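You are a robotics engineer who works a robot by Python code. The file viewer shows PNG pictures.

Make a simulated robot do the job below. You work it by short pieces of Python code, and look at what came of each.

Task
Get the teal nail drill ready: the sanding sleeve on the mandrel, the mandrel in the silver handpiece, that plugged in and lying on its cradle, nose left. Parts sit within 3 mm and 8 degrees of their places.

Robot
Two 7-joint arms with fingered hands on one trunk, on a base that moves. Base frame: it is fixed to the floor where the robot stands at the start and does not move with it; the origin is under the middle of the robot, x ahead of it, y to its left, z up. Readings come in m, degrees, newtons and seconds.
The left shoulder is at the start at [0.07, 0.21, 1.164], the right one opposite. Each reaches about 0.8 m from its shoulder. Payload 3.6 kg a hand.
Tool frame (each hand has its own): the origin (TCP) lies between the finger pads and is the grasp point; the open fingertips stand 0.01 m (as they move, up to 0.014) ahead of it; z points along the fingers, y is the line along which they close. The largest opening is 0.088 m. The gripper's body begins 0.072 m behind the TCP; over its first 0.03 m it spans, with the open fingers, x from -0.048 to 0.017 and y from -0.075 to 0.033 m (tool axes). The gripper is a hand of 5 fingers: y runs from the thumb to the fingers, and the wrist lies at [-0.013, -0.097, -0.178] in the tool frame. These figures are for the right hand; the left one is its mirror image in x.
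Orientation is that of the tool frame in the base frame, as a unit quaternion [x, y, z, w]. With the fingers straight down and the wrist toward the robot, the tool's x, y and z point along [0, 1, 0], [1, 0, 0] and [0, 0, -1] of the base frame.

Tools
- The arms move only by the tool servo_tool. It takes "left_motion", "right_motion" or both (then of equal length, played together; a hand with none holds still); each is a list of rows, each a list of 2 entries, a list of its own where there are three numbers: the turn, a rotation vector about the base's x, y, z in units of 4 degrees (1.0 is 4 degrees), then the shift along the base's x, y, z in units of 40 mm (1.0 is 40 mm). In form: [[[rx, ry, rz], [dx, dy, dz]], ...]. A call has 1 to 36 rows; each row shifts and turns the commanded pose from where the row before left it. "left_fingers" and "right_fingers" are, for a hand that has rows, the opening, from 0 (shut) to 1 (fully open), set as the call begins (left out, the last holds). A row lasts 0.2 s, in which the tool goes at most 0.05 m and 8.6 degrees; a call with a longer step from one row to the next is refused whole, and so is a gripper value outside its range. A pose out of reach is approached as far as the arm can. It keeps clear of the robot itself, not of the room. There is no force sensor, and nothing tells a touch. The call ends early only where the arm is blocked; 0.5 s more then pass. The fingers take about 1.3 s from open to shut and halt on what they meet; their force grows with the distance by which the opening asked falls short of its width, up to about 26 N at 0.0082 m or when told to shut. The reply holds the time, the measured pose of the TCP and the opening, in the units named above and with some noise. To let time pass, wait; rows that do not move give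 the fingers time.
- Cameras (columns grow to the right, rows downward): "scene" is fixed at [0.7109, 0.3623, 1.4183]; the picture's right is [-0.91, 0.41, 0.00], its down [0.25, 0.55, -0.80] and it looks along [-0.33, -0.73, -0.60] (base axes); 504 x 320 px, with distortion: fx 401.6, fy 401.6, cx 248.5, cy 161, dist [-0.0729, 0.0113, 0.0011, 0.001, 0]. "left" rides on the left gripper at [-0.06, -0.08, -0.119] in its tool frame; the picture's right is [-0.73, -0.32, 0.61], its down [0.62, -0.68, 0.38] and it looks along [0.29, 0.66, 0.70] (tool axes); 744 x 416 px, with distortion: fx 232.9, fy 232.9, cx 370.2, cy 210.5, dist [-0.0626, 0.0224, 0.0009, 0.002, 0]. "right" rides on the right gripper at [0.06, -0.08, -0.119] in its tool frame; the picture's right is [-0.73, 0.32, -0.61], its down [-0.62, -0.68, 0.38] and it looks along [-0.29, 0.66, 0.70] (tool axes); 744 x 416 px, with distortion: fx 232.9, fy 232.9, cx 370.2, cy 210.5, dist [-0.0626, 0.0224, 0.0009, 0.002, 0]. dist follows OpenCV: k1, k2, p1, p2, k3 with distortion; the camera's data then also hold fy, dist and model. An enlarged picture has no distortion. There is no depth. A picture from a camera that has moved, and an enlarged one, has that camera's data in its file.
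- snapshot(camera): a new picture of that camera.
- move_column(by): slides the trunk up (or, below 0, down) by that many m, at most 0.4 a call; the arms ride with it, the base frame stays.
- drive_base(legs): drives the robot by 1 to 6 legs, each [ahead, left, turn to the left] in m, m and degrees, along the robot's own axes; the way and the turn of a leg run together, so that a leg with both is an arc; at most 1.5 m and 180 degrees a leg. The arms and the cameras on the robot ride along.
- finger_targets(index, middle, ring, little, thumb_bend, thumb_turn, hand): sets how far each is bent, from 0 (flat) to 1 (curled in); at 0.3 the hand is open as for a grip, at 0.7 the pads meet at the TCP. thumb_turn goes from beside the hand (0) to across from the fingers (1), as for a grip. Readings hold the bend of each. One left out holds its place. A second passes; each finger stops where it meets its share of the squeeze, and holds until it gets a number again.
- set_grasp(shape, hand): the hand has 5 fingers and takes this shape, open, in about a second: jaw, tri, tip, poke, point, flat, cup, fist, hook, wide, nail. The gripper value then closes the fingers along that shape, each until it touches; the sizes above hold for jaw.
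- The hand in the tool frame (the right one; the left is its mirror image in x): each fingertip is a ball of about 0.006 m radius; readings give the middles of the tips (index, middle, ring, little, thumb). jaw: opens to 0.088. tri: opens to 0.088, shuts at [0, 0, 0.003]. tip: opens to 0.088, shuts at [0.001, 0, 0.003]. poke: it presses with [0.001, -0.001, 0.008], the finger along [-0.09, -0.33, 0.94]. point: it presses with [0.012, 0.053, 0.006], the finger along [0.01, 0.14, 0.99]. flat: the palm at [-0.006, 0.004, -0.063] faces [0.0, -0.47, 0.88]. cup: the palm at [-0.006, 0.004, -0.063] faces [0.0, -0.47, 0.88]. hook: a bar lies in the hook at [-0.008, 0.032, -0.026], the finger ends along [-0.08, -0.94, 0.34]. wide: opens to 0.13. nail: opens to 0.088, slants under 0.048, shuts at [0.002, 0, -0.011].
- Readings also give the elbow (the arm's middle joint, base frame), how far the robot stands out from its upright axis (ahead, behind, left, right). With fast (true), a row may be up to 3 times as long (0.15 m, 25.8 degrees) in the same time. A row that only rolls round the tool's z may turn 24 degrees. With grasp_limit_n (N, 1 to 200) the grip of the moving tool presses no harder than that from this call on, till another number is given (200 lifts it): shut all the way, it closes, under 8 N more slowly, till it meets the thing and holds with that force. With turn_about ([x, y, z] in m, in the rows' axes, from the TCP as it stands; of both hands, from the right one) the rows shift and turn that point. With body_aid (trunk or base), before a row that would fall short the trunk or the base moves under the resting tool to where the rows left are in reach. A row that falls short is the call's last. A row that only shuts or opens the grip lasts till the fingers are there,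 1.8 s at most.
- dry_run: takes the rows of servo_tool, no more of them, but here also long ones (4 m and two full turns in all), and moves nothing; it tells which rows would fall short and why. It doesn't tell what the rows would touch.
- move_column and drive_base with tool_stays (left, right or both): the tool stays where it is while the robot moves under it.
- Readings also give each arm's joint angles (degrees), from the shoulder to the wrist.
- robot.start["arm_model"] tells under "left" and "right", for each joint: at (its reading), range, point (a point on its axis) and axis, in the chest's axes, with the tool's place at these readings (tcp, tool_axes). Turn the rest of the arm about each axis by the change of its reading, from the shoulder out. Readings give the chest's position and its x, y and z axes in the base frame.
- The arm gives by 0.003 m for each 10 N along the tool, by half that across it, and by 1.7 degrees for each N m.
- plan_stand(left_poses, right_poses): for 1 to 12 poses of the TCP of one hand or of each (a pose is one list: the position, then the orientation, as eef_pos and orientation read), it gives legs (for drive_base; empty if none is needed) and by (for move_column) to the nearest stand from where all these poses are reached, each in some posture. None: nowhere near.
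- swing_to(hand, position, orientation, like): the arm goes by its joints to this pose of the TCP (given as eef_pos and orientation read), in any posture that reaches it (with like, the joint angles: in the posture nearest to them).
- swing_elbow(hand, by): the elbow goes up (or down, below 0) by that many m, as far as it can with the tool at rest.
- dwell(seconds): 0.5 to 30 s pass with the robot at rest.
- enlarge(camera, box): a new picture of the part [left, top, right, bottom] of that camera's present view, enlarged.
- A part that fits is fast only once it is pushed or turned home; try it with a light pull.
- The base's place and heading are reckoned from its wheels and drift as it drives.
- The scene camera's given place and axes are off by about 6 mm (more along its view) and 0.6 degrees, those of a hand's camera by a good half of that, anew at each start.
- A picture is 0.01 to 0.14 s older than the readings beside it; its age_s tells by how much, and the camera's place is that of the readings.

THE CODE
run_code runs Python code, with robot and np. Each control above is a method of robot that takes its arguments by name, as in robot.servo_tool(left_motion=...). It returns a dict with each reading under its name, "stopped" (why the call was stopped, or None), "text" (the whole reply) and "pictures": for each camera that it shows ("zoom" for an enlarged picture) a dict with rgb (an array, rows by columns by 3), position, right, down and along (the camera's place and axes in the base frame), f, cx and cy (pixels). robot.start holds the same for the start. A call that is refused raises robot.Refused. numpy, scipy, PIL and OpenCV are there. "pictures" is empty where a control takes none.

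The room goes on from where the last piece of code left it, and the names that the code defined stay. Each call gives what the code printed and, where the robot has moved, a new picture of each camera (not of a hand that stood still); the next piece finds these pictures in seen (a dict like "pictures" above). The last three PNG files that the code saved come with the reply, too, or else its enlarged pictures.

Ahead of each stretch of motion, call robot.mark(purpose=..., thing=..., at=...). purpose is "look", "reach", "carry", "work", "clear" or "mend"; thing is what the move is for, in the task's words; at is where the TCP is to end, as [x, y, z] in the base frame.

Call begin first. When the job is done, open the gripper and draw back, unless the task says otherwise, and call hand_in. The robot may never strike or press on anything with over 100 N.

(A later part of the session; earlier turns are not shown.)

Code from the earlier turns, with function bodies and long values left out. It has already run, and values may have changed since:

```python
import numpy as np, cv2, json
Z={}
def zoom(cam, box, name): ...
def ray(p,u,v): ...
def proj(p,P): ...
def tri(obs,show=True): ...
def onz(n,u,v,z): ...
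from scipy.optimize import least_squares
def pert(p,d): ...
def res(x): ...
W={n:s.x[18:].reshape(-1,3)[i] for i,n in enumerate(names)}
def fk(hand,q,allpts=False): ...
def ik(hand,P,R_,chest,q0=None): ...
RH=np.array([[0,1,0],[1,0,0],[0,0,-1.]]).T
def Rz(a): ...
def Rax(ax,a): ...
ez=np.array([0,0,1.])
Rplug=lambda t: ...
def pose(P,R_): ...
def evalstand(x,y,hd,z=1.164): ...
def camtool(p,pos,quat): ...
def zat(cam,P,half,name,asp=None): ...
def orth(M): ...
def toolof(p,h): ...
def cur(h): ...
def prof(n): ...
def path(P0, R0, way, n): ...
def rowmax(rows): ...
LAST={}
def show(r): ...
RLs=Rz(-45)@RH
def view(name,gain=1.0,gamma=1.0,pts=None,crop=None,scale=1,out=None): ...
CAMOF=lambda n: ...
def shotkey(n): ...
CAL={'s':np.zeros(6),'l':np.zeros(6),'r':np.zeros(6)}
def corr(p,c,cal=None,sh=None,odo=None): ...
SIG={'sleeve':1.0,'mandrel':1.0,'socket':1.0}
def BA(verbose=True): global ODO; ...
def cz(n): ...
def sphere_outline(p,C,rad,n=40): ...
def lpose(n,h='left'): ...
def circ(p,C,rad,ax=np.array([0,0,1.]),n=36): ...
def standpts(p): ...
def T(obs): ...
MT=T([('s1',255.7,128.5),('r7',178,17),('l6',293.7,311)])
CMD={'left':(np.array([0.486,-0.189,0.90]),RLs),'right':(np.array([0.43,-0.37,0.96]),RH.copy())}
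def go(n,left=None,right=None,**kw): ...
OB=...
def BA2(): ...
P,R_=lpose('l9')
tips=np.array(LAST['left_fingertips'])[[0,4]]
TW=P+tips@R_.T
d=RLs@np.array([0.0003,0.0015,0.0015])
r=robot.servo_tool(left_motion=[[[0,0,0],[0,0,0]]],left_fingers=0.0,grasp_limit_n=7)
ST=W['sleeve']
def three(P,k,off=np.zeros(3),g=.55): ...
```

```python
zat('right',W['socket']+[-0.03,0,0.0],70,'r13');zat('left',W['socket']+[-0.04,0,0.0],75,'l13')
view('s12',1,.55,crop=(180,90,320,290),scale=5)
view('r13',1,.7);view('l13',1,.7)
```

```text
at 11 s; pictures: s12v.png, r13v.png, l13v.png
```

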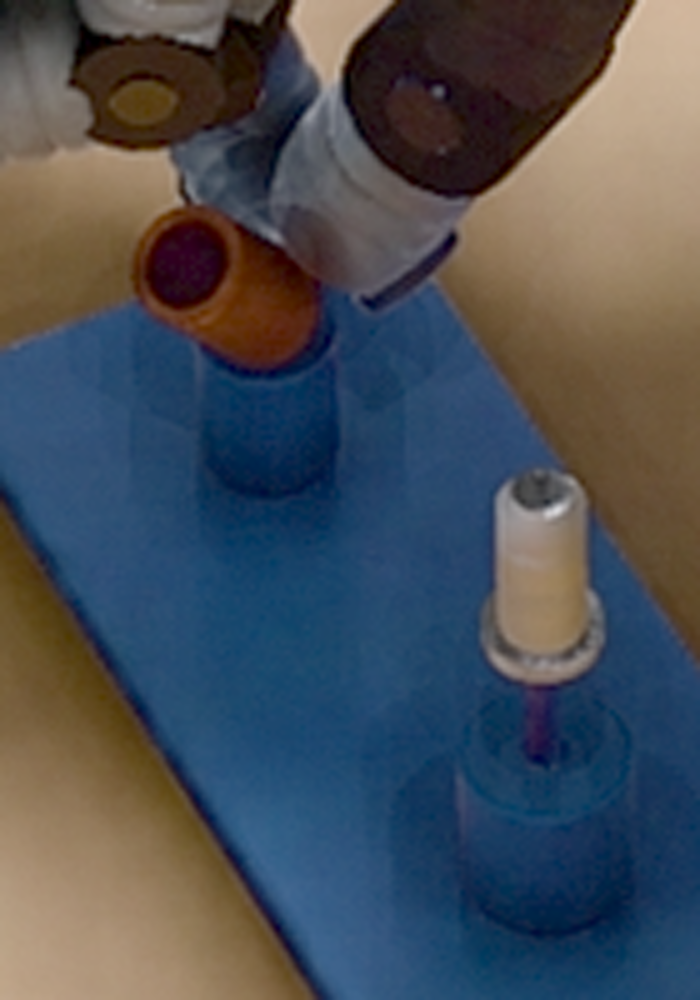

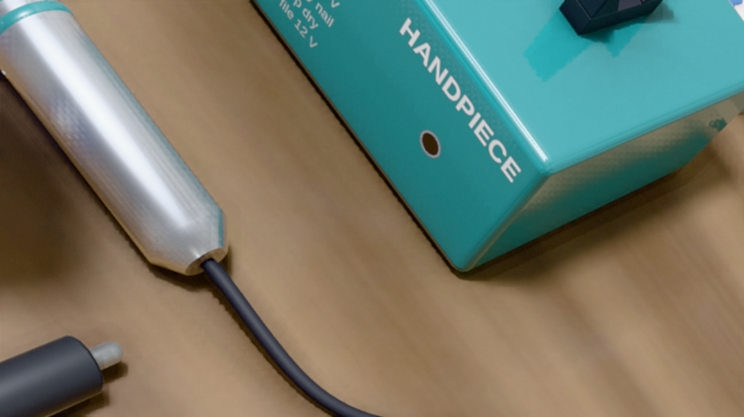

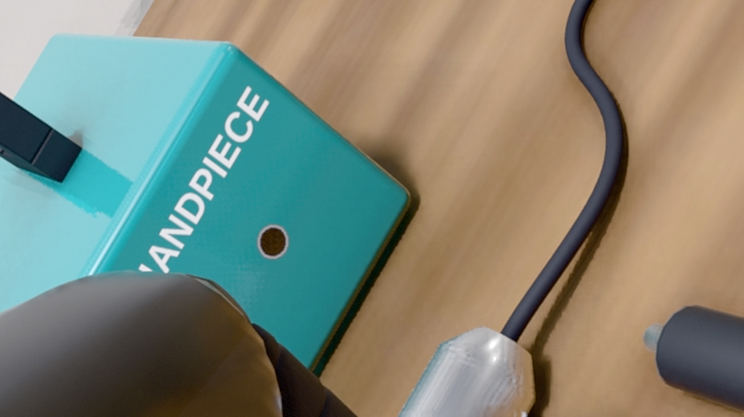

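```python
OB+=[('l13','socket',272.5,241.5),('l13','b2',229,45),('l13','b3',54,35),('l13','tail',506,338),('l13','ptip',646,337),
('r12','c1b',552,293),('r12','c2b',416,393),('l12','c2b',632,158),('s12','c1b',168,167),('s12','c3b',358,284)][:9]
BA(False)
for k in('c1','c1b','c2','c2b'):print(k,W[k])
P,R_=lpose('l12');print('TCP',P)
tips=np.array(LAST['left_fingertips'])[[0,4]];TW=P+tips@R_.T
S2=T([('s12',217.4,143.6),('r12',410,178)]);print('tilted top in tool',R_.T@(S2-P))
ped=onz(cz('s12'),233.6,156,W['sleeve'][2]-0.0127);print('pedestal top',ped,R_.T@(ped-P),'old sleeve',R_.T@(W['sleeve']-P))
for n in('l12','r12'): view(n,1,.55,sum([sphere_outline(cz(n),c,.006) for c in TW],[]),crop=(250,100,550,330),scale=3)
view('s12',1,.55,sum([sphere_outline(cz('s12'),c,.006) for c in TW],[]),crop=(180,90,320,210),scale=6)
```

```text
c1 [ 0.5054 -0.2069  0.7828]
c1b [ 0.5087 -0.2025  0.7816]
c2 [ 0.4699 -0.2078  0.7822]
c2b [ 0.4735 -0.2046  0.7821]
TCP [ 0.4871 -0.191   0.8069]
[ 0.4969 -0.1824  0.8076] res mm [np.float64(0.3), np.float64(0.3)]
tilted top in tool [ 0.013   0.0009 -0.0007]
pedestal top [ 0.4903 -0.185   0.7961] [ 0.0065 -0.002   0.0108] old sleeve [ 0.0011 -0.0009 -0.0019]
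at 11 s; pictures: l12v.png, r12v.png, s12v.png
```

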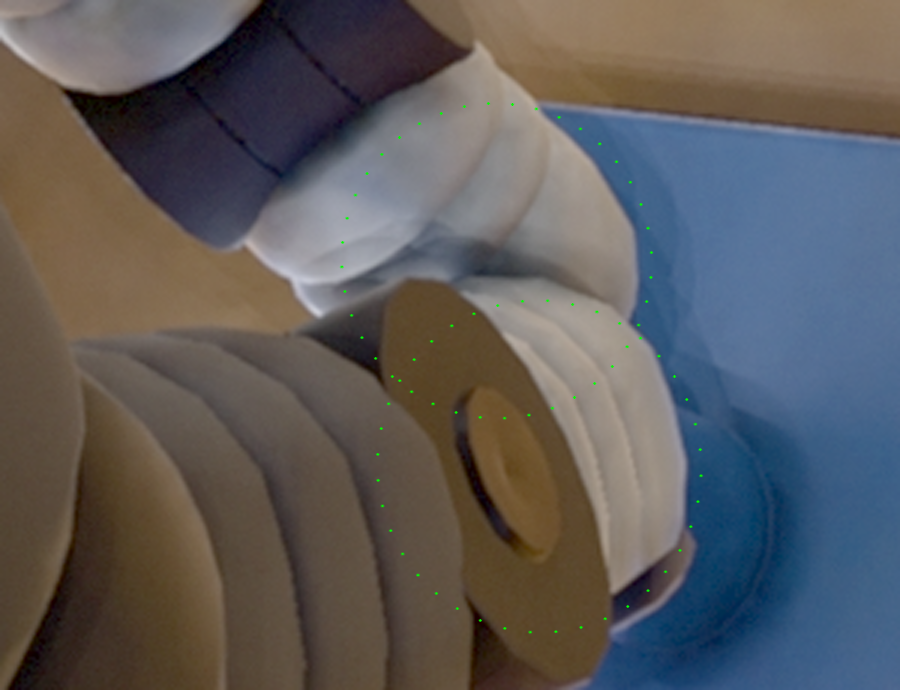

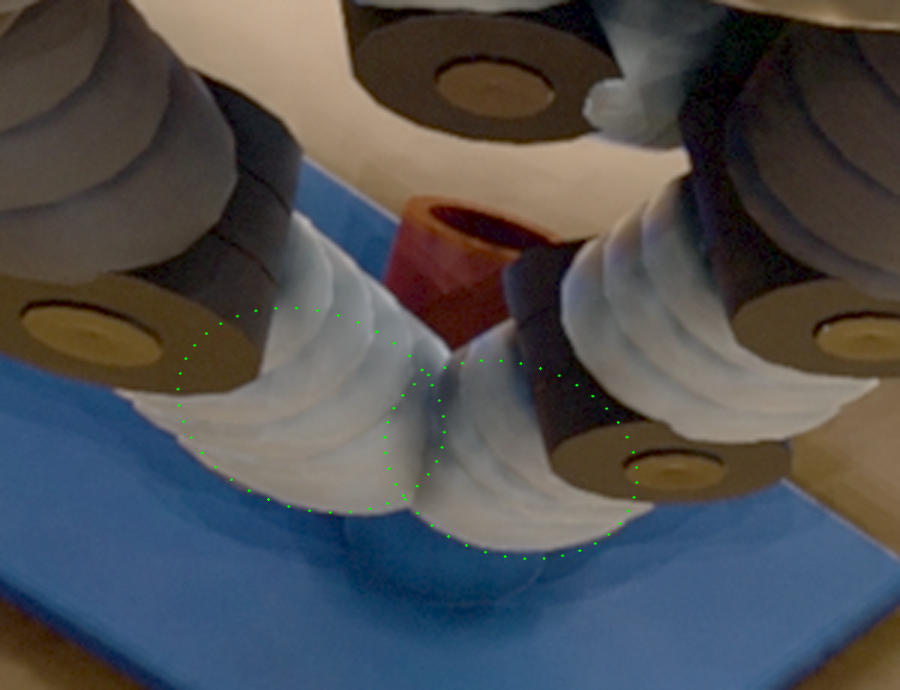

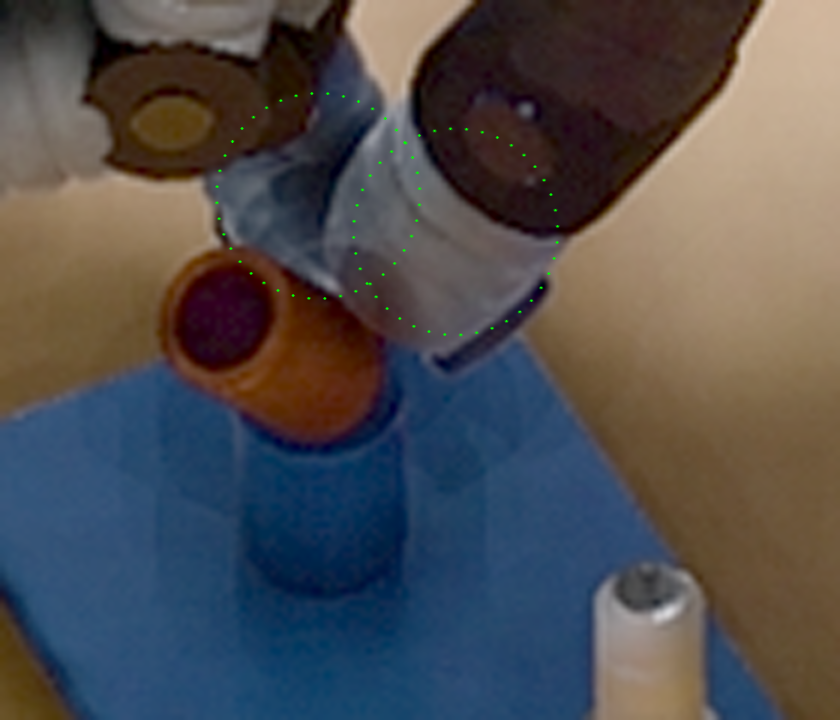

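```python
P0=CMD['left'][0];back=RLs@np.array([-0.008,0,0])
robot.mark(purpose='mend',thing='sanding sleeve',at=list(map(float,P0+back+[0,0,0.05])))
rows=[[[0,0,0],list(map(float,back*f/0.04))] for f in(.25,.35,.4)]+[[[0,0,0],[0,0,h/0.04]] for h in(.006,.016,.018,.010)]
r=robot.servo_tool(left_motion=rows);show(r)
CMD['left']=(P0+back+[0,0,0.05],RLs)
three(np.array([0.49,-0.18,0.803]),14,np.array([0,0.008,0]))
```

```text
stopped None t 12.9
left [0.4817, -0.1969, 0.8567] [0.924, 0.382, 0.0, 0.0] gap 0.0 q [91.8, 28.0, -117.0, 114.0, 39.1, -53.2, 82.4] 
   tips [[-0.0026, 0.0013, 0.0029], [0.0066, -0.0013, -0.0478], [0.0206, -0.0039, -0.0549], [0.0311, -0.0053, -0.059], [0.001, -0.0041, 0.0021]] [0.71, 1.0, 1.0, 1.0, 0.7, 1.0]
right [0.4306, -0.3692, 0.9608] [0.707, 0.707, -0.001, 0.0] gap 0.0876 q [-47.6, 136.0, 33.4, 126.9, 55.6, -36.7, 79.7] 
   tips [[0.0044, 0.0488, 0.002], [-0.0089, 0.0497, 0.0038], [-0.023, 0.05, 0.0002], [-0.0353, 0.0486, -0.0164], [0.0001, -0.0494, 0.001]] [0.3, 0.3, 0.3, 0.3, 0.3, 0.97]
chest [0.028, -0.064, 1.1652]
at 13 s; pictures: scene, left, l14v.png, r14v.png, s14v.png
```

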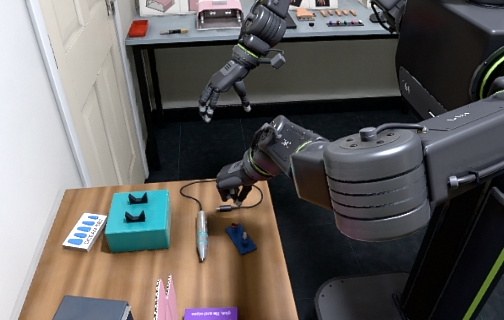

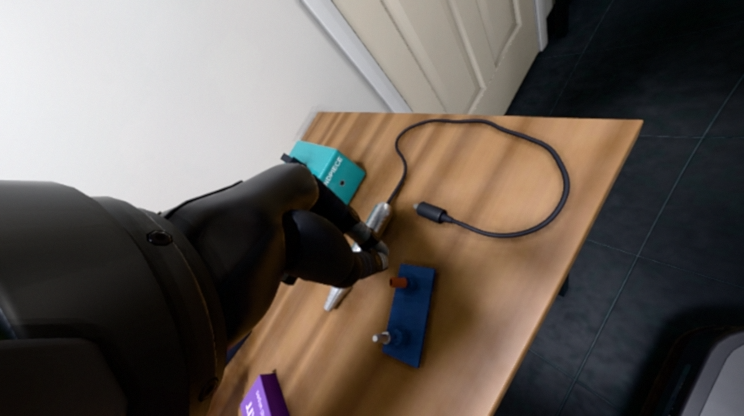

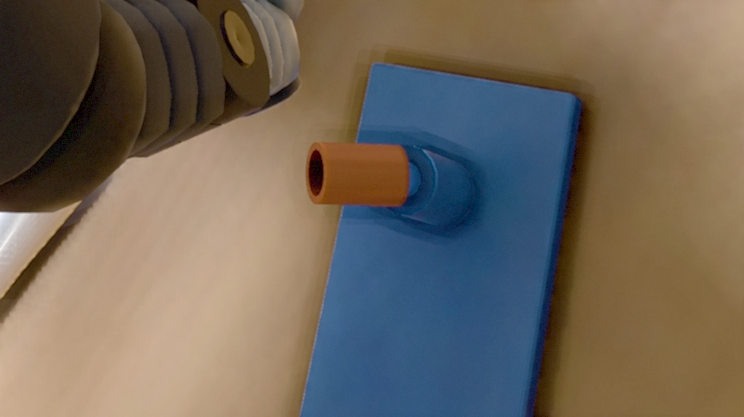

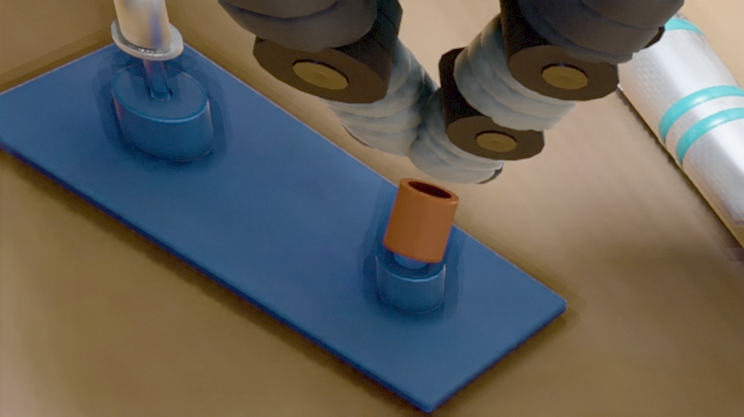

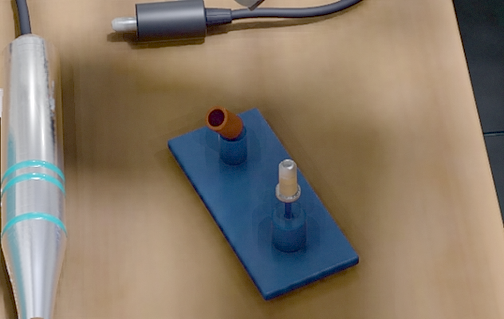

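```python
zat('left',W['socket']+[-0.04,0,0.0],75,'l15');zat('right',W['socket']+[-0.03,0,0.0],70,'r15');zat('left',np.array([0.489,-0.14,0.81]),62,'l16')
view('l15',1,.7);view('r15',1,.7);view('l16',1,.6)
robot.mark(purpose='mend',thing='sanding sleeve',at=list(map(float,CMD['left'][0])))
r=robot.set_grasp(shape='tri',hand='left');show(r)
```

```text
stopped None t 13.8
left [0.4817, -0.1968, 0.8567] [0.924, 0.382, 0.0, -0.001] gap 0.0799 q [91.8, 28.1, -117.0, 114.0, 39.1, -53.2, 82.4] 
   tips [[-0.0075, 0.0454, 0.0042], [0.0069, 0.0436, 0.0041], [0.0213, -0.0059, -0.048], [0.0313, -0.0055, -0.0545], [0.0, -0.0472, 0.0019]] [0.33, 0.35, 0.96, 0.98, 0.34, 0.98]
right [0.4306, -0.3692, 0.9608] [0.707, 0.707, 0.0, 0.001] gap 0.0876 q [-47.6, 136.0, 33.4, 126.9, 55.6, -36.7, 79.7] 
   tips [[0.0044, 0.0488, 0.002], [-0.0089, 0.0497, 0.0038], [-0.023, 0.05, 0.0002], [-0.0353, 0.0486, -0.0164], [0.0001, -0.0494, 0.001]] [0.3, 0.3, 0.3, 0.3, 0.3, 0.97]
chest [0.0279, -0.064, 1.1652]
at 14 s; pictures: scene, left, l15v.png, r15v.png, l16v.png
```

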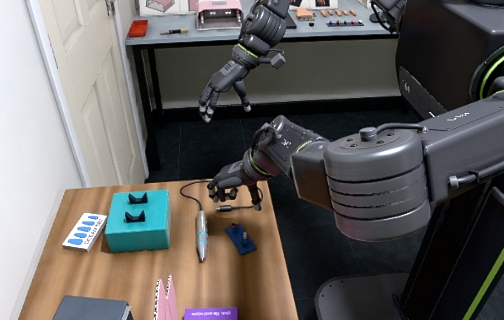

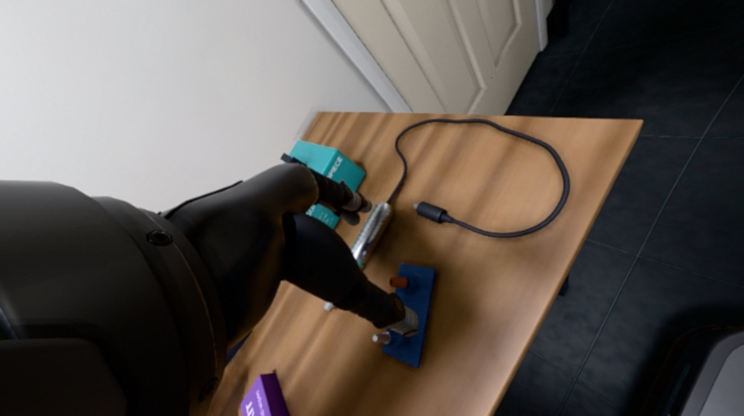

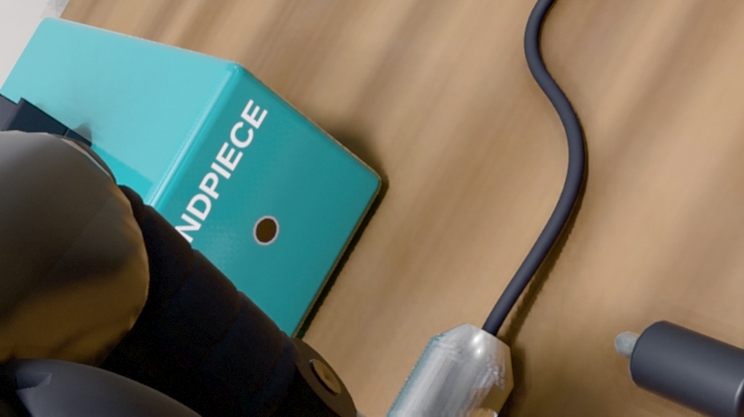

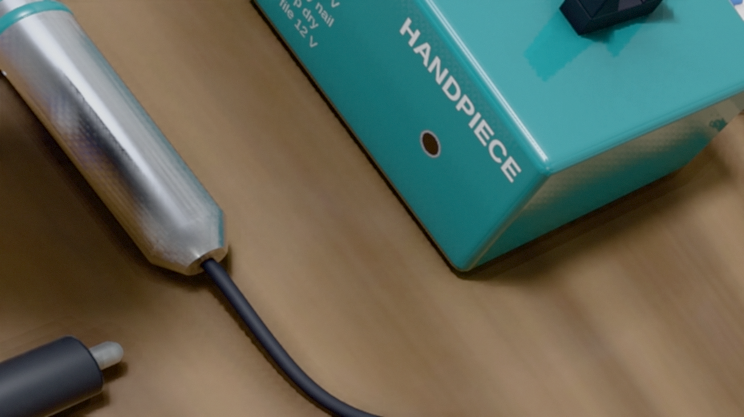

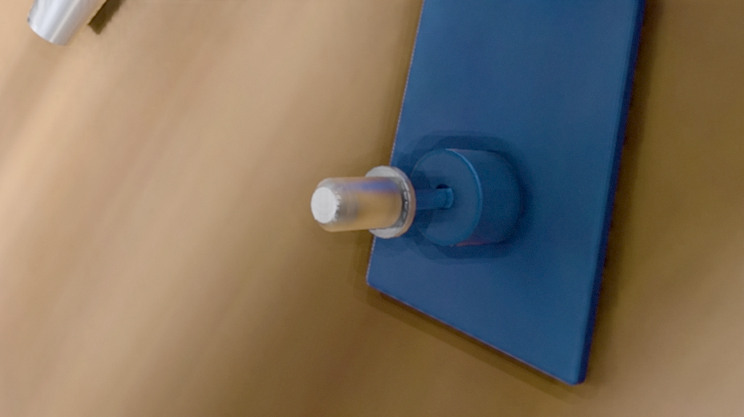

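```python
print([ (n,shotkey(n)[1:4]) for n in ('r10','r11','r12','r13','r14','r15')])
OB+=[('l15','socket',266,230),('l15','b2',239,64),('l15','b3',53,18),('l15','tail',487,333),('l15','ptip',618,342),
('l14','c1b',373,64),('l14','c2b',578,95),('l16','mandrelb',324,205),('l16','c4b',368,282),('l16','c3b',578,380),('l16','nose',47,35),
('r14','c1b',566,303),('r14','c2b',428,406),('r15','socket',430,144),('r15','b2',547,172),('r15','tail',208,264),('r15','ptip',122,351),
('s14','c1b',168,142),('s14','c3b',358,258),('s14','c4b',266,294),('s14','mandrelb',288,164),('s14','stop',217,118),('l14','stop',315.5,173),('r14','stop',429,190.5)]
SIG.update(mandrelb=1.0,stop=1.0)
BA(False)
for k in('c1b','c2b','c3b','c4b','mandrelb','stop'):print(k,W[k])
def redmask(n):
    im=Z[n]['rgb'].astype(float)+1;im=cv2.GaussianBlur(im,(0,0),0.8)
    return (im[...,0]/im[...,1]>2.0)&(im[...,0]/im[...,2]>2.0)
def cylhull(p,top,ax,Ln,rad):
    pts=np.array(circ(p,top,rad,ax,48)+circ(p,top-ax*Ln,rad,ax,48),np.float32);return cv2.convexHull(pts)
def axof(a,b): v=np.array([a,b,1.]);return v/np.linalg.norm(v)
def contour(n,P):
    m=redmask(n).astype(np.uint8);cs,_=cv2.findContours(m,cv2.RETR_EXTERNAL,cv2.CHAIN_APPROX_NONE)
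    uv=proj(cz(n),P);cs=[c for c in cs if len(c)>30];c=min(cs,key=lambda c:np.linalg.norm(c[:,0].mean(0)-uv));return c[:,0].astype(float)
CT={n:contour(n,W['stop']-[.003,.002,.005]) for n in('l14','r14','s14')}
def f(x):
    ax=axof(*x[3:5]);r=[]
    for n,c in CT.items():
        p=cz(n);h=cylhull(p,x[:3],ax,x[5],x[6]);r+=[cv2.pointPolygonTest(h,(float(u),float(v)),True)-.5 for u,v in c[::2]]
    return np.array(r)
s=least_squares(f,np.r_[W['stop'],.5,.35,.0127,.00425],x_scale=[.001]*3+[.1,.1,.001,.001],diff_step=None,jac=lambda x:np.array([(f(x+d)-f(x-d))/(2*d.max()) for d in np.diag([2e-5]*3+[2e-3]*2+[2e-5]*2)]).T,loss='soft_l1')
print(s.x,np.sqrt(np.mean(s.fun**2)));STOP=s.x[:3];SAX=axof(*s.x[3:5]);print(SAX,np.degrees(np.arccos(SAX[2])),np.degrees(np.arctan2(SAX[1],SAX[0])))
for n in CT:
    p=cz(n);u,v=proj(p,STOP-SAX*.006).astype(int);view(n,1,.55,circ(p,STOP,s.x[6],SAX)+circ(p,STOP-SAX*s.x[5],s.x[6],SAX),crop=(u-90,v-70,u+90,v+70),scale=4)
```

```text
[('r10', (np.float64(0.3494), np.float64(-0.309), np.float64(1.0803))), ('r11', (np.float64(0.3494), np.float64(-0.309), np.float64(1.0803))), ('r12', (np.float64(0.3494), np.float64(-0.309), np.float64(1.0803))), ('r13', (np.float64(0.3494), np.float64(-0.309), np.float64(1.0803))), ('r14', (np.float64(0.3495), np.float64(-0.309), np.float64(1.0803))), ('r15', (np.float64(0.3495), np.float64(-0.309), np.float64(1.0803)))]
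c1b [ 0.5094 -0.202   0.7828]
c2b [ 0.4736 -0.2043  0.7833]
c3b [ 0.4696 -0.1253  0.7824]
c4b [ 0.5048 -0.123   0.7834]
mandrelb [ 0.4888 -0.1401  0.8229]
stop [ 0.4976 -0.1825  0.8086]
[ 0.4976 -0.1826  0.8087  0.6817  0.2982  0.0125  0.0042] 0.5228246325994892
[0.5469 0.2392 0.8023] 36.64993699889531 23.624266063345612
at 14 s; pictures: l14v.png, r14v.png, s14v.png
```

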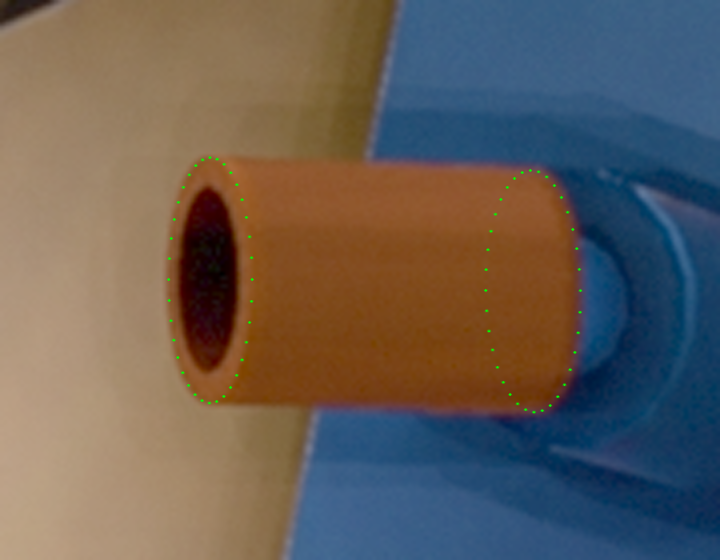

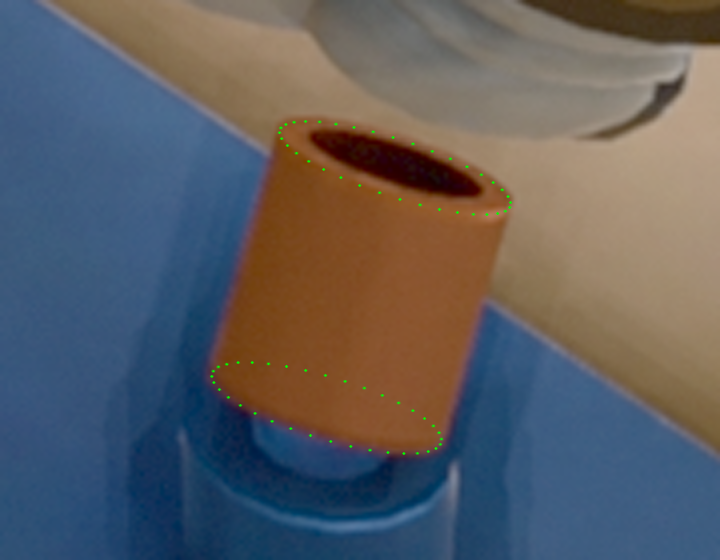

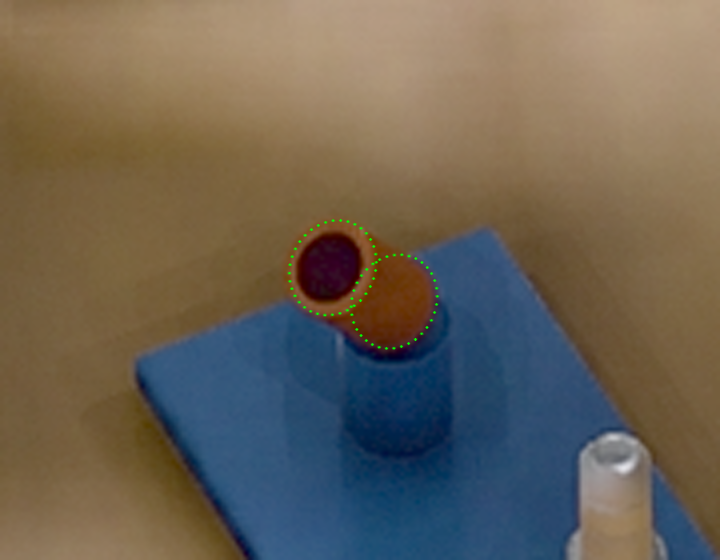

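```python
def tiltto(ax): 
    c=np.cross(ez,ax);return Rax(c,np.degrees(np.arccos(ax[2])))
chest=np.array([0.028,-0.064,1.165]);HD=-18.1
def ikw(h,P,R_,q0): return ik(h,Rz(-HD)@(P-chest),Rz(-HD)@R_,np.zeros(3),np.array(q0,float))
for yaw in(-10,-20,-30,-45):
    Rg=tiltto(SAX)@Rz(yaw)@RH;Pg=STOP-SAX*0.002
    print(yaw,'mandrel in tool',Rg.T@(W['mandrelb']-Pg),'nose',Rg.T@(W['nose']-Pg),'hp mid',Rg.T@((W['nose']+W['tail'])/2-Pg))
    for nm,v in dict(ringPIP=[.021,.025,-.012],littlePIP=[.04,.02,-.022],midPIP=[.007,.04,-.015]).items(): print('    ',nm,Pg+Rg@v)
    print('   ',ikw('left',Pg,Rg,LAST['left_joint angles'])[:2])
    print('   ',robot.dry_run(left_motion=path(*CMD['left'],[(Pg+SAX*.03,Rg),(Pg,Rg)],12))['text'])
```

```text
-10 mandrel in tool [ 0.0346 -0.0246 -0.0187] nose [ 0.0569  0.0669 -0.0454] hp mid [-0.0047  0.0651 -0.0189]
     ringPIP [ 0.5255 -0.1664  0.7974]
     littlePIP [ 0.5282 -0.145   0.8016]
     midPIP [ 0.5386 -0.1825  0.7969]
    (array([ 73.2815,  32.0097, -98.588 ,  93.2137,  72.8552, -53.9625,  79.721 ]), np.float64(0.0004258819616451428))
    every row is in reach
left fingertips at the last pose, as now bent (base frame): [[0.532, -0.201, 0.784], [0.536, -0.189, 0.777], [0.518, -0.15, 0.841], [0.521, -0.14, 0.842], [0.454, -0.172, 0.831]]
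-20 mandrel in tool [ 0.0298 -0.0302 -0.0187] nose [ 0.0676  0.056  -0.0454] hp mid [ 0.0067  0.0649 -0.0189]
     ringPIP [ 0.5278 -0.1716  0.7973]
     littlePIP [ 0.5334 -0.1504  0.7996]
     midPIP [ 0.5386 -0.1893  0.799 ]
    (array([ 67.95  ,  34.4536, -92.4847,  93.4475,  72.6256, -50.9624,  66.9825]), np.float64(0.0003229728270948528))
    every row is in reach
left fingertips at the last pose, as now bent (base frame): [[0.531, -0.208, 0.788], [0.536, -0.197, 0.78], [0.522, -0.15, 0.839], [0.526, -0.141, 0.84], [0.455, -0.164, 0.828]]
-30 mandrel in tool [ 0.0241 -0.0349 -0.0187] nose [ 0.0763  0.0434 -0.0454] hp mid [ 0.0178  0.0628 -0.0189]
     ringPIP [ 0.5295 -0.177   0.7978]
     littlePIP [ 0.5379 -0.1567  0.7984]
     midPIP [ 0.5375 -0.1958  0.8016]
    (array([ 62.8671,  35.9805, -86.6221,  92.6351,  75.3267, -48.1372,  52.2523]), np.float64(0.0002469414004618968))
    every row is in reach
left fingertips at the last pose, as now bent (base frame): [[0.528, -0.215, 0.791], [0.535, -0.205, 0.783], [0.525, -0.151, 0.837], [0.53, -0.142, 0.837], [0.458, -0.156, 0.824]]
-45 mandrel in tool [ 0.0143 -0.04   -0.0187] nose [ 0.085   0.0222 -0.0454] hp mid [ 0.0335  0.056  -0.0189]
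     ringPIP [ 0.5304 -0.1853  0.7996]
     littlePIP [ 0.5429 -0.1672  0.7982]
     midPIP [ 0.5341 -0.2045  0.8065]
    (array([ 56.3563,  36.5719, -78.7605,  89.4991,  84.5393, -45.6535,  26.7871]), np.float64(0.0002215156391966306))
    every row is in reach
left fingertips at the last pose, as now bent (base frame): [[0.522, -0.223, 0.798], [0.53, -0.216, 0.789], [0.53, -0.154, 0.834], [0.536, -0.146, 0.834], [0.463, -0.147, 0.818]]
at 16 s; pictures: scene
```

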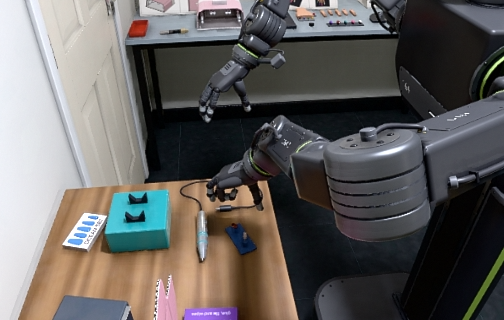

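```python
def ontoolx(n,u,v,x,P,R_):
    o,d=ray(cz(n),u,v);o=R_.T@(o-P);d=R_.T@d;return o+d*(x-o[0])/d[0]
P,R_=lpose('l9')
J={'idxDIP':ontoolx('r10',591,270,-.008,P,R_),'idxPIP':ontoolx('r10',637,224,-.009,P,R_),'midDIPcurl':ontoolx('r10',432,150,0.0,P,R_),'thumbIP':ontoolx('r10',175,207,-.009,P,R_),
'litPIP':ontoolx('s10',162,129,.043,P,R_),'litDIP':ontoolx('s10',214,125,.041,P,R_)}
for k,v in J.items():print(k,v)
hp0,hp1=W['tail'],W['nose']
def dseg(p,a,b):
    t=np.clip((p-a)@(b-a)/((b-a)@(b-a)),0,1);return np.linalg.norm(p-a-t*(b-a))
for yaw in(-20,-28):
    Rg=tiltto(SAX)@Rz(yaw)@RH;Pg=STOP-SAX*0.002
    for k,v in dict(midDIP=[.014,*J['idxDIP'][1:]],midPIP=[.015,*J['idxPIP'][1:]],ringPIP=[.03,.025,-.021],litPIP=J['litPIP'],litDIP=J['litDIP']).items():
        w=Pg+Rg@np.array(v);print(yaw,k,w,'to handpiece axis',round(dseg(w,hp0,hp1),4))
```

```text
idxDIP [-0.008   0.0264 -0.0109]
idxPIP [-0.009   0.0317 -0.0288]
midDIPcurl [ 0.      0.0036 -0.0294]
thumbIP [-0.009  -0.0275 -0.0171]
litPIP [ 0.043   0.013  -0.0366]
litDIP [ 0.041  -0.0054 -0.0434]
-20 midDIP [ 0.5269 -0.1786  0.7987] to handpiece axis 0.0391
-20 midPIP [ 0.5411 -0.1756  0.8103] to handpiece axis 0.0319
-20 ringPIP [ 0.5347 -0.1615  0.8008] to handpiece axis 0.0373
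-20 litPIP [ 0.5364 -0.1414  0.8132] to handpiece axis 0.0462
-20 litDIP [ 0.5247 -0.1343  0.8274] to handpiece axis 0.0649
-28 midDIP [ 0.5274 -0.1827  0.7995] to handpiece axis 0.0375
-28 midPIP [ 0.5416 -0.1803  0.8114] to handpiece axis 0.0311
-28 ringPIP [ 0.5371 -0.1664  0.8006] to handpiece axis 0.0337
-28 litPIP [ 0.5406 -0.1458  0.8116] to handpiece axis 0.0407
-28 litDIP [ 0.5295 -0.1362  0.8247] to handpiece axis 0.0591
at 16 s; pictures: none, as the robot has not moved
```

```python
Rg=tiltto(SAX)@Rz(-22)@RH;Pg=STOP-SAX*0.002+Rg@np.array([0.0008,-0.001,0])
CMD['left']=(np.array([0.4817,-0.1968,0.8567]),RLs)
robot.mark(purpose='mend',thing='sanding sleeve',at=list(map(float,Pg)))
r=go(13,left=[(Pg+SAX*.032,Rg),(Pg,Rg)],left_fingers=0.22)
three(STOP-SAX*.005,17,np.array([0,0.008,0]))
zat('left',W['socket']+[-0.04,0,0.0],75,'l18')
```

```text
left max row [0.0161 6.5136]
stopped None t 19.6
left [0.4968, -0.1821, 0.8071] [0.787, 0.531, -0.311, -0.057] gap 0.0198 q [85.5, 32.1, -116.3, 94.8, 83.8, -34.8, 69.5] 
   tips [[-0.0057, 0.0147, 0.0029], [0.0078, 0.0149, 0.0041], [0.021, -0.0062, -0.0462], [0.03, -0.0067, -0.0524], [-0.0003, -0.0163, 0.0018]] [0.62, 0.61, 0.95, 0.96, 0.61, 1.0]
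right [0.4306, -0.3691, 0.9609] [0.707, 0.707, -0.001, 0.0] gap 0.0876 q [-47.0, 136.0, 33.3, 127.0, 56.4, -36.7, 79.3] 
   tips [[0.0044, 0.0488, 0.002], [-0.0089, 0.0497, 0.0038], [-0.023, 0.05, 0.0002], [-0.0353, 0.0486, -0.0164], [0.0001, -0.0494, 0.001]] [0.3, 0.3, 0.3, 0.3, 0.3, 0.97]
chest [0.0285, -0.0634, 1.1622]
at 20 s; pictures: scene, left, r17v.png, s17v.png, l18.png
```

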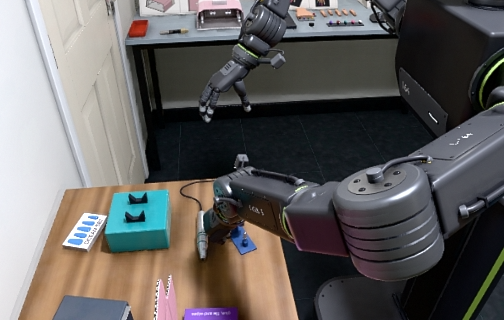

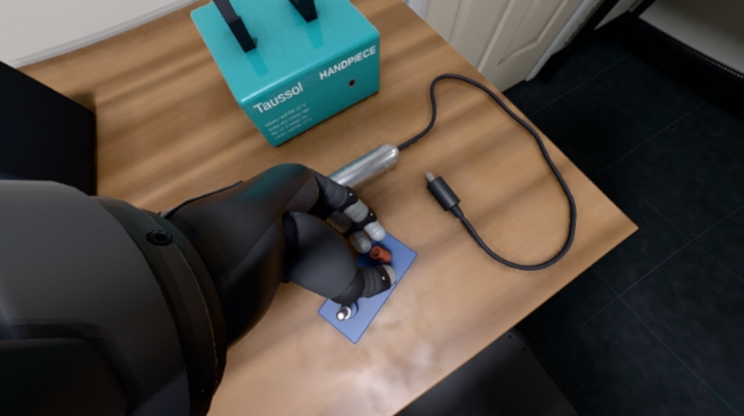

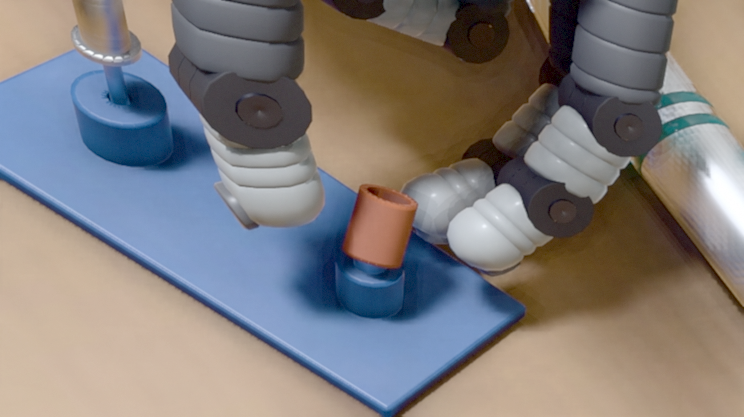

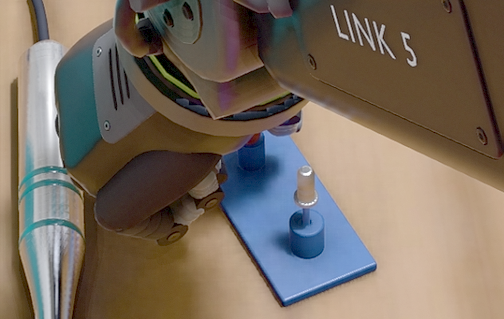

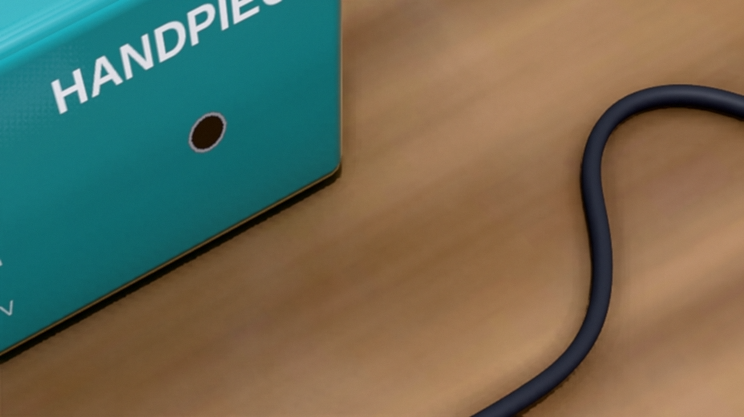

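```python
zat('left',np.array([0.489,-0.14,0.80]),62,'l19')
view('l17',1,.6);view('l19',1,.6)
```

```text
at 20 s; pictures: l19.png, l17v.png, l19v.png
```

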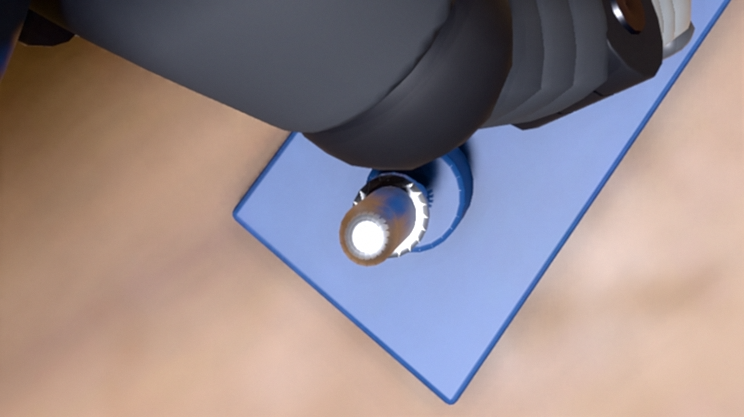

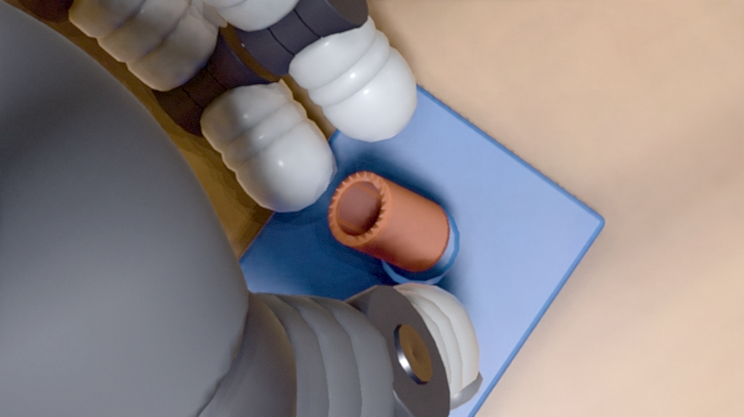

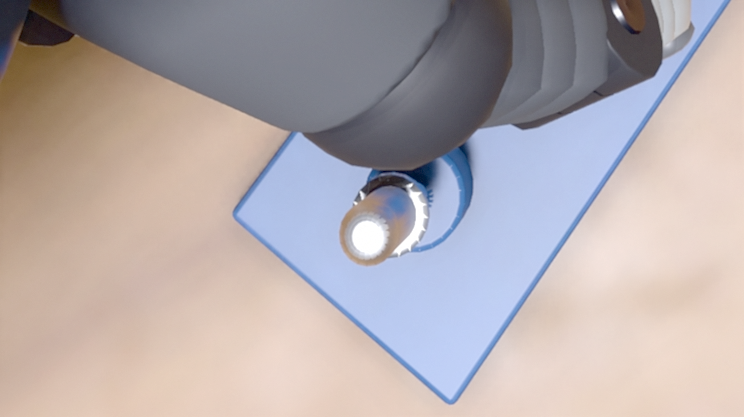

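```python
OB+=[('l18','socket',207.5,132),('l17','stop',357.5,209),('l17','c2b',603,221),('l19','mandrelb',367,237.5),('l19','c4b',235,214),('l19','c3b',452,403),
('r17','stop',387.5,197),('r17','c1b',525,311),('r17','c2b',388,413)]
BA(False);print({k:np.r_[v[:3]*1000,np.degrees(v[3:])].round(2) for k,v in CAL.items()})
P,R_=lpose('l17');print('TCP',P)
tt=lambda X:R_.T@(X-P)
print('sleeve top',tt(W['stop']),'axis',R_.T@SAX)
print('index',tt(T([('l17',371,96),('r17',484,236)])),'middle',tt(T([('l17',289,166),('r17',436,206)])))
tips=np.array(LAST['left_fingertips'])[[0,1,4]];TW=P+tips@R_.T
for n in('l17','r17'): view(n,1,.7,sum([sphere_outline(cz(n),c,.0055) for c in TW],[])+circ(cz(n),W['stop'],.0042,SAX))
```

```text
{'s': array([-2.52,  2.95,  1.93,  0.28, -0.17,  0.1 ]), 'l': array([-1.82, -2.18, -3.72, -0.02, -0.02,  0.22]), 'r': array([-1.11,  2.48,  5.1 ,  0.22, -0.33,  0.3 ])}
TCP [ 0.4957 -0.1814  0.807 ]
sleeve top [-0.0018  0.0008 -0.0007] axis [-0.0039 -0.0022 -1.    ]
[ 0.5042 -0.1951  0.8032] res mm [np.float64(0.3), np.float64(0.3)]
[ 0.5074 -0.1829  0.7958] res mm [np.float64(0.2), np.float64(0.2)]
index [-0.0083  0.0143  0.0017] middle [0.0063 0.0147 0.0029]
at 20 s; pictures: l17v.png, r17v.png
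```

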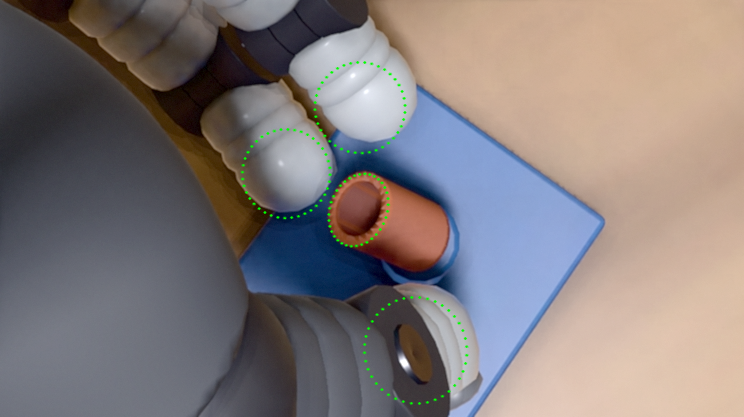

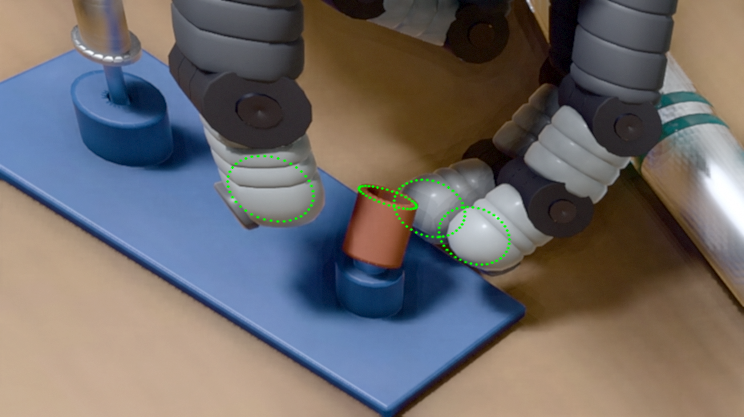

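```python
Pg2=Pg+Rg@np.array([-0.0003,0.0007,0.0027])
robot.mark(purpose='mend',thing='sanding sleeve',at=list(map(float,Pg2)))
r=go(1,left=[(Pg2,Rg)])
Z0=[[0,0,0],[0,0,0]]
r=robot.servo_tool(left_motion=[Z0],left_fingers=0.08,grasp_limit_n=5);show(r)
three(STOP-SAX*.005,20,np.array([0,0.008,0]),.7)
```

```text
left max row [0.0028 0.    ]
stopped None t 20.2
left [0.4948, -0.1822, 0.8049] [0.787, 0.53, -0.31, -0.058] gap 0.0198 q [85.2, 31.8, -116.4, 94.6, 83.3, -34.6, 69.8] 
   tips [[-0.0057, 0.0147, 0.0029], [0.0078, 0.0149, 0.0041], [0.021, -0.0062, -0.0462], [0.03, -0.0067, -0.0524], [-0.0003, -0.0163, 0.0018]] [0.62, 0.61, 0.95, 0.96, 0.61, 1.0]
right [0.4307, -0.3691, 0.9609] [0.707, 0.707, -0.001, 0.0] gap 0.0876 q [-47.0, 136.0, 33.3, 127.0, 56.4, -36.7, 79.3] 
   tips [[0.0044, 0.0488, 0.002], [-0.0089, 0.0497, 0.0038], [-0.023, 0.05, 0.0002], [-0.0353, 0.0486, -0.0164], [0.0001, -0.0494, 0.001]] [0.3, 0.3, 0.3, 0.3, 0.3, 0.97]
chest [0.0285, -0.0634, 1.1623]
stopped None t 21.9
left [0.4947, -0.1821, 0.8047] [0.787, 0.531, -0.311, -0.057] gap 0.0075 q [85.2, 31.8, -116.4, 94.6, 83.3, -34.5, 69.9] 
   tips [[-0.0073, 0.0085, 0.0044], [0.0066, 0.0097, 0.002], [0.0211, -0.0064, -0.047], [0.031, -0.0069, -0.052], [0.0003, -0.0095, 0.0022]] [0.66, 0.67, 0.95, 0.96, 0.67, 1.0]
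right [0.4306, -0.369, 0.9609] [0.707, 0.707, -0.001, 0.0] gap 0.0876 q [-47.0, 136.0, 33.3, 127.0, 56.4, -36.6, 79.3] 
   tips [[0.0044, 0.0488, 0.002], [-0.0089, 0.0497, 0.0038], [-0.023, 0.05, 0.0002], [-0.0353, 0.0486, -0.0164], [0.0001, -0.0494, 0.001]] [0.3, 0.3, 0.3, 0.3, 0.3, 0.97]
chest [0.0285, -0.0634, 1.1623]
at 22 s; pictures: scene, left, l20v.png, r20v.png, s20v.png
```

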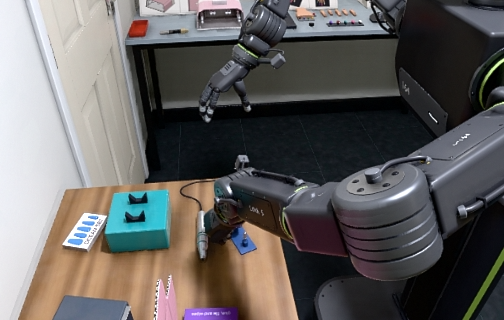

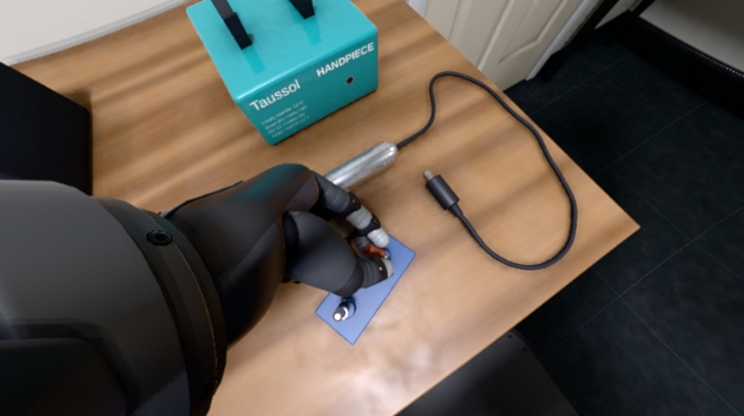

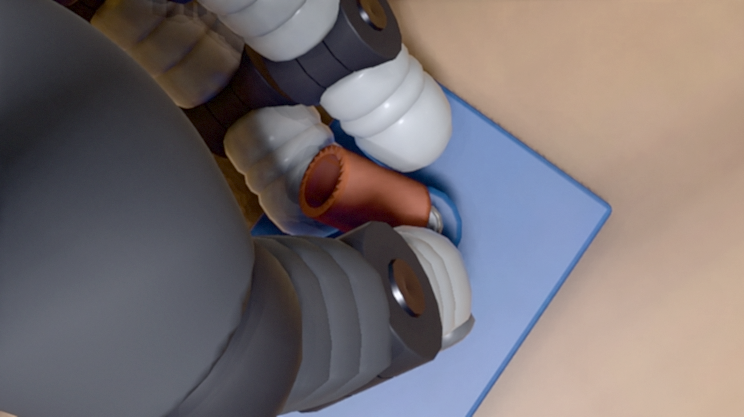

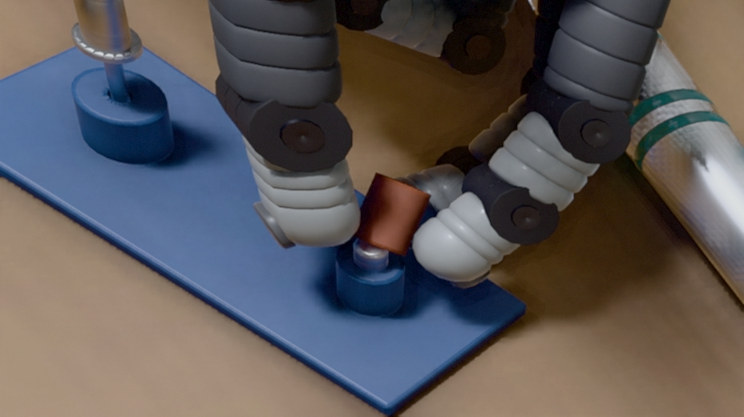

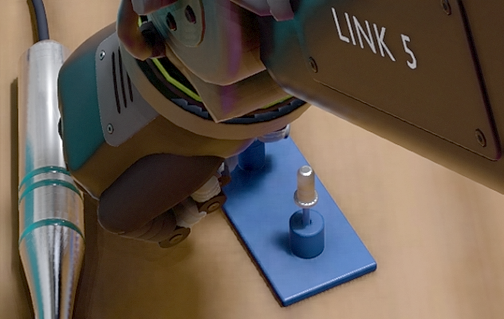

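```python
view('l20',1,.7,crop=(270,110,480,290),scale=5);view('r20',1,.7,crop=(320,150,480,300),scale=6)
```

```text
at 22 s; pictures: l20v.png, r20v.png
```

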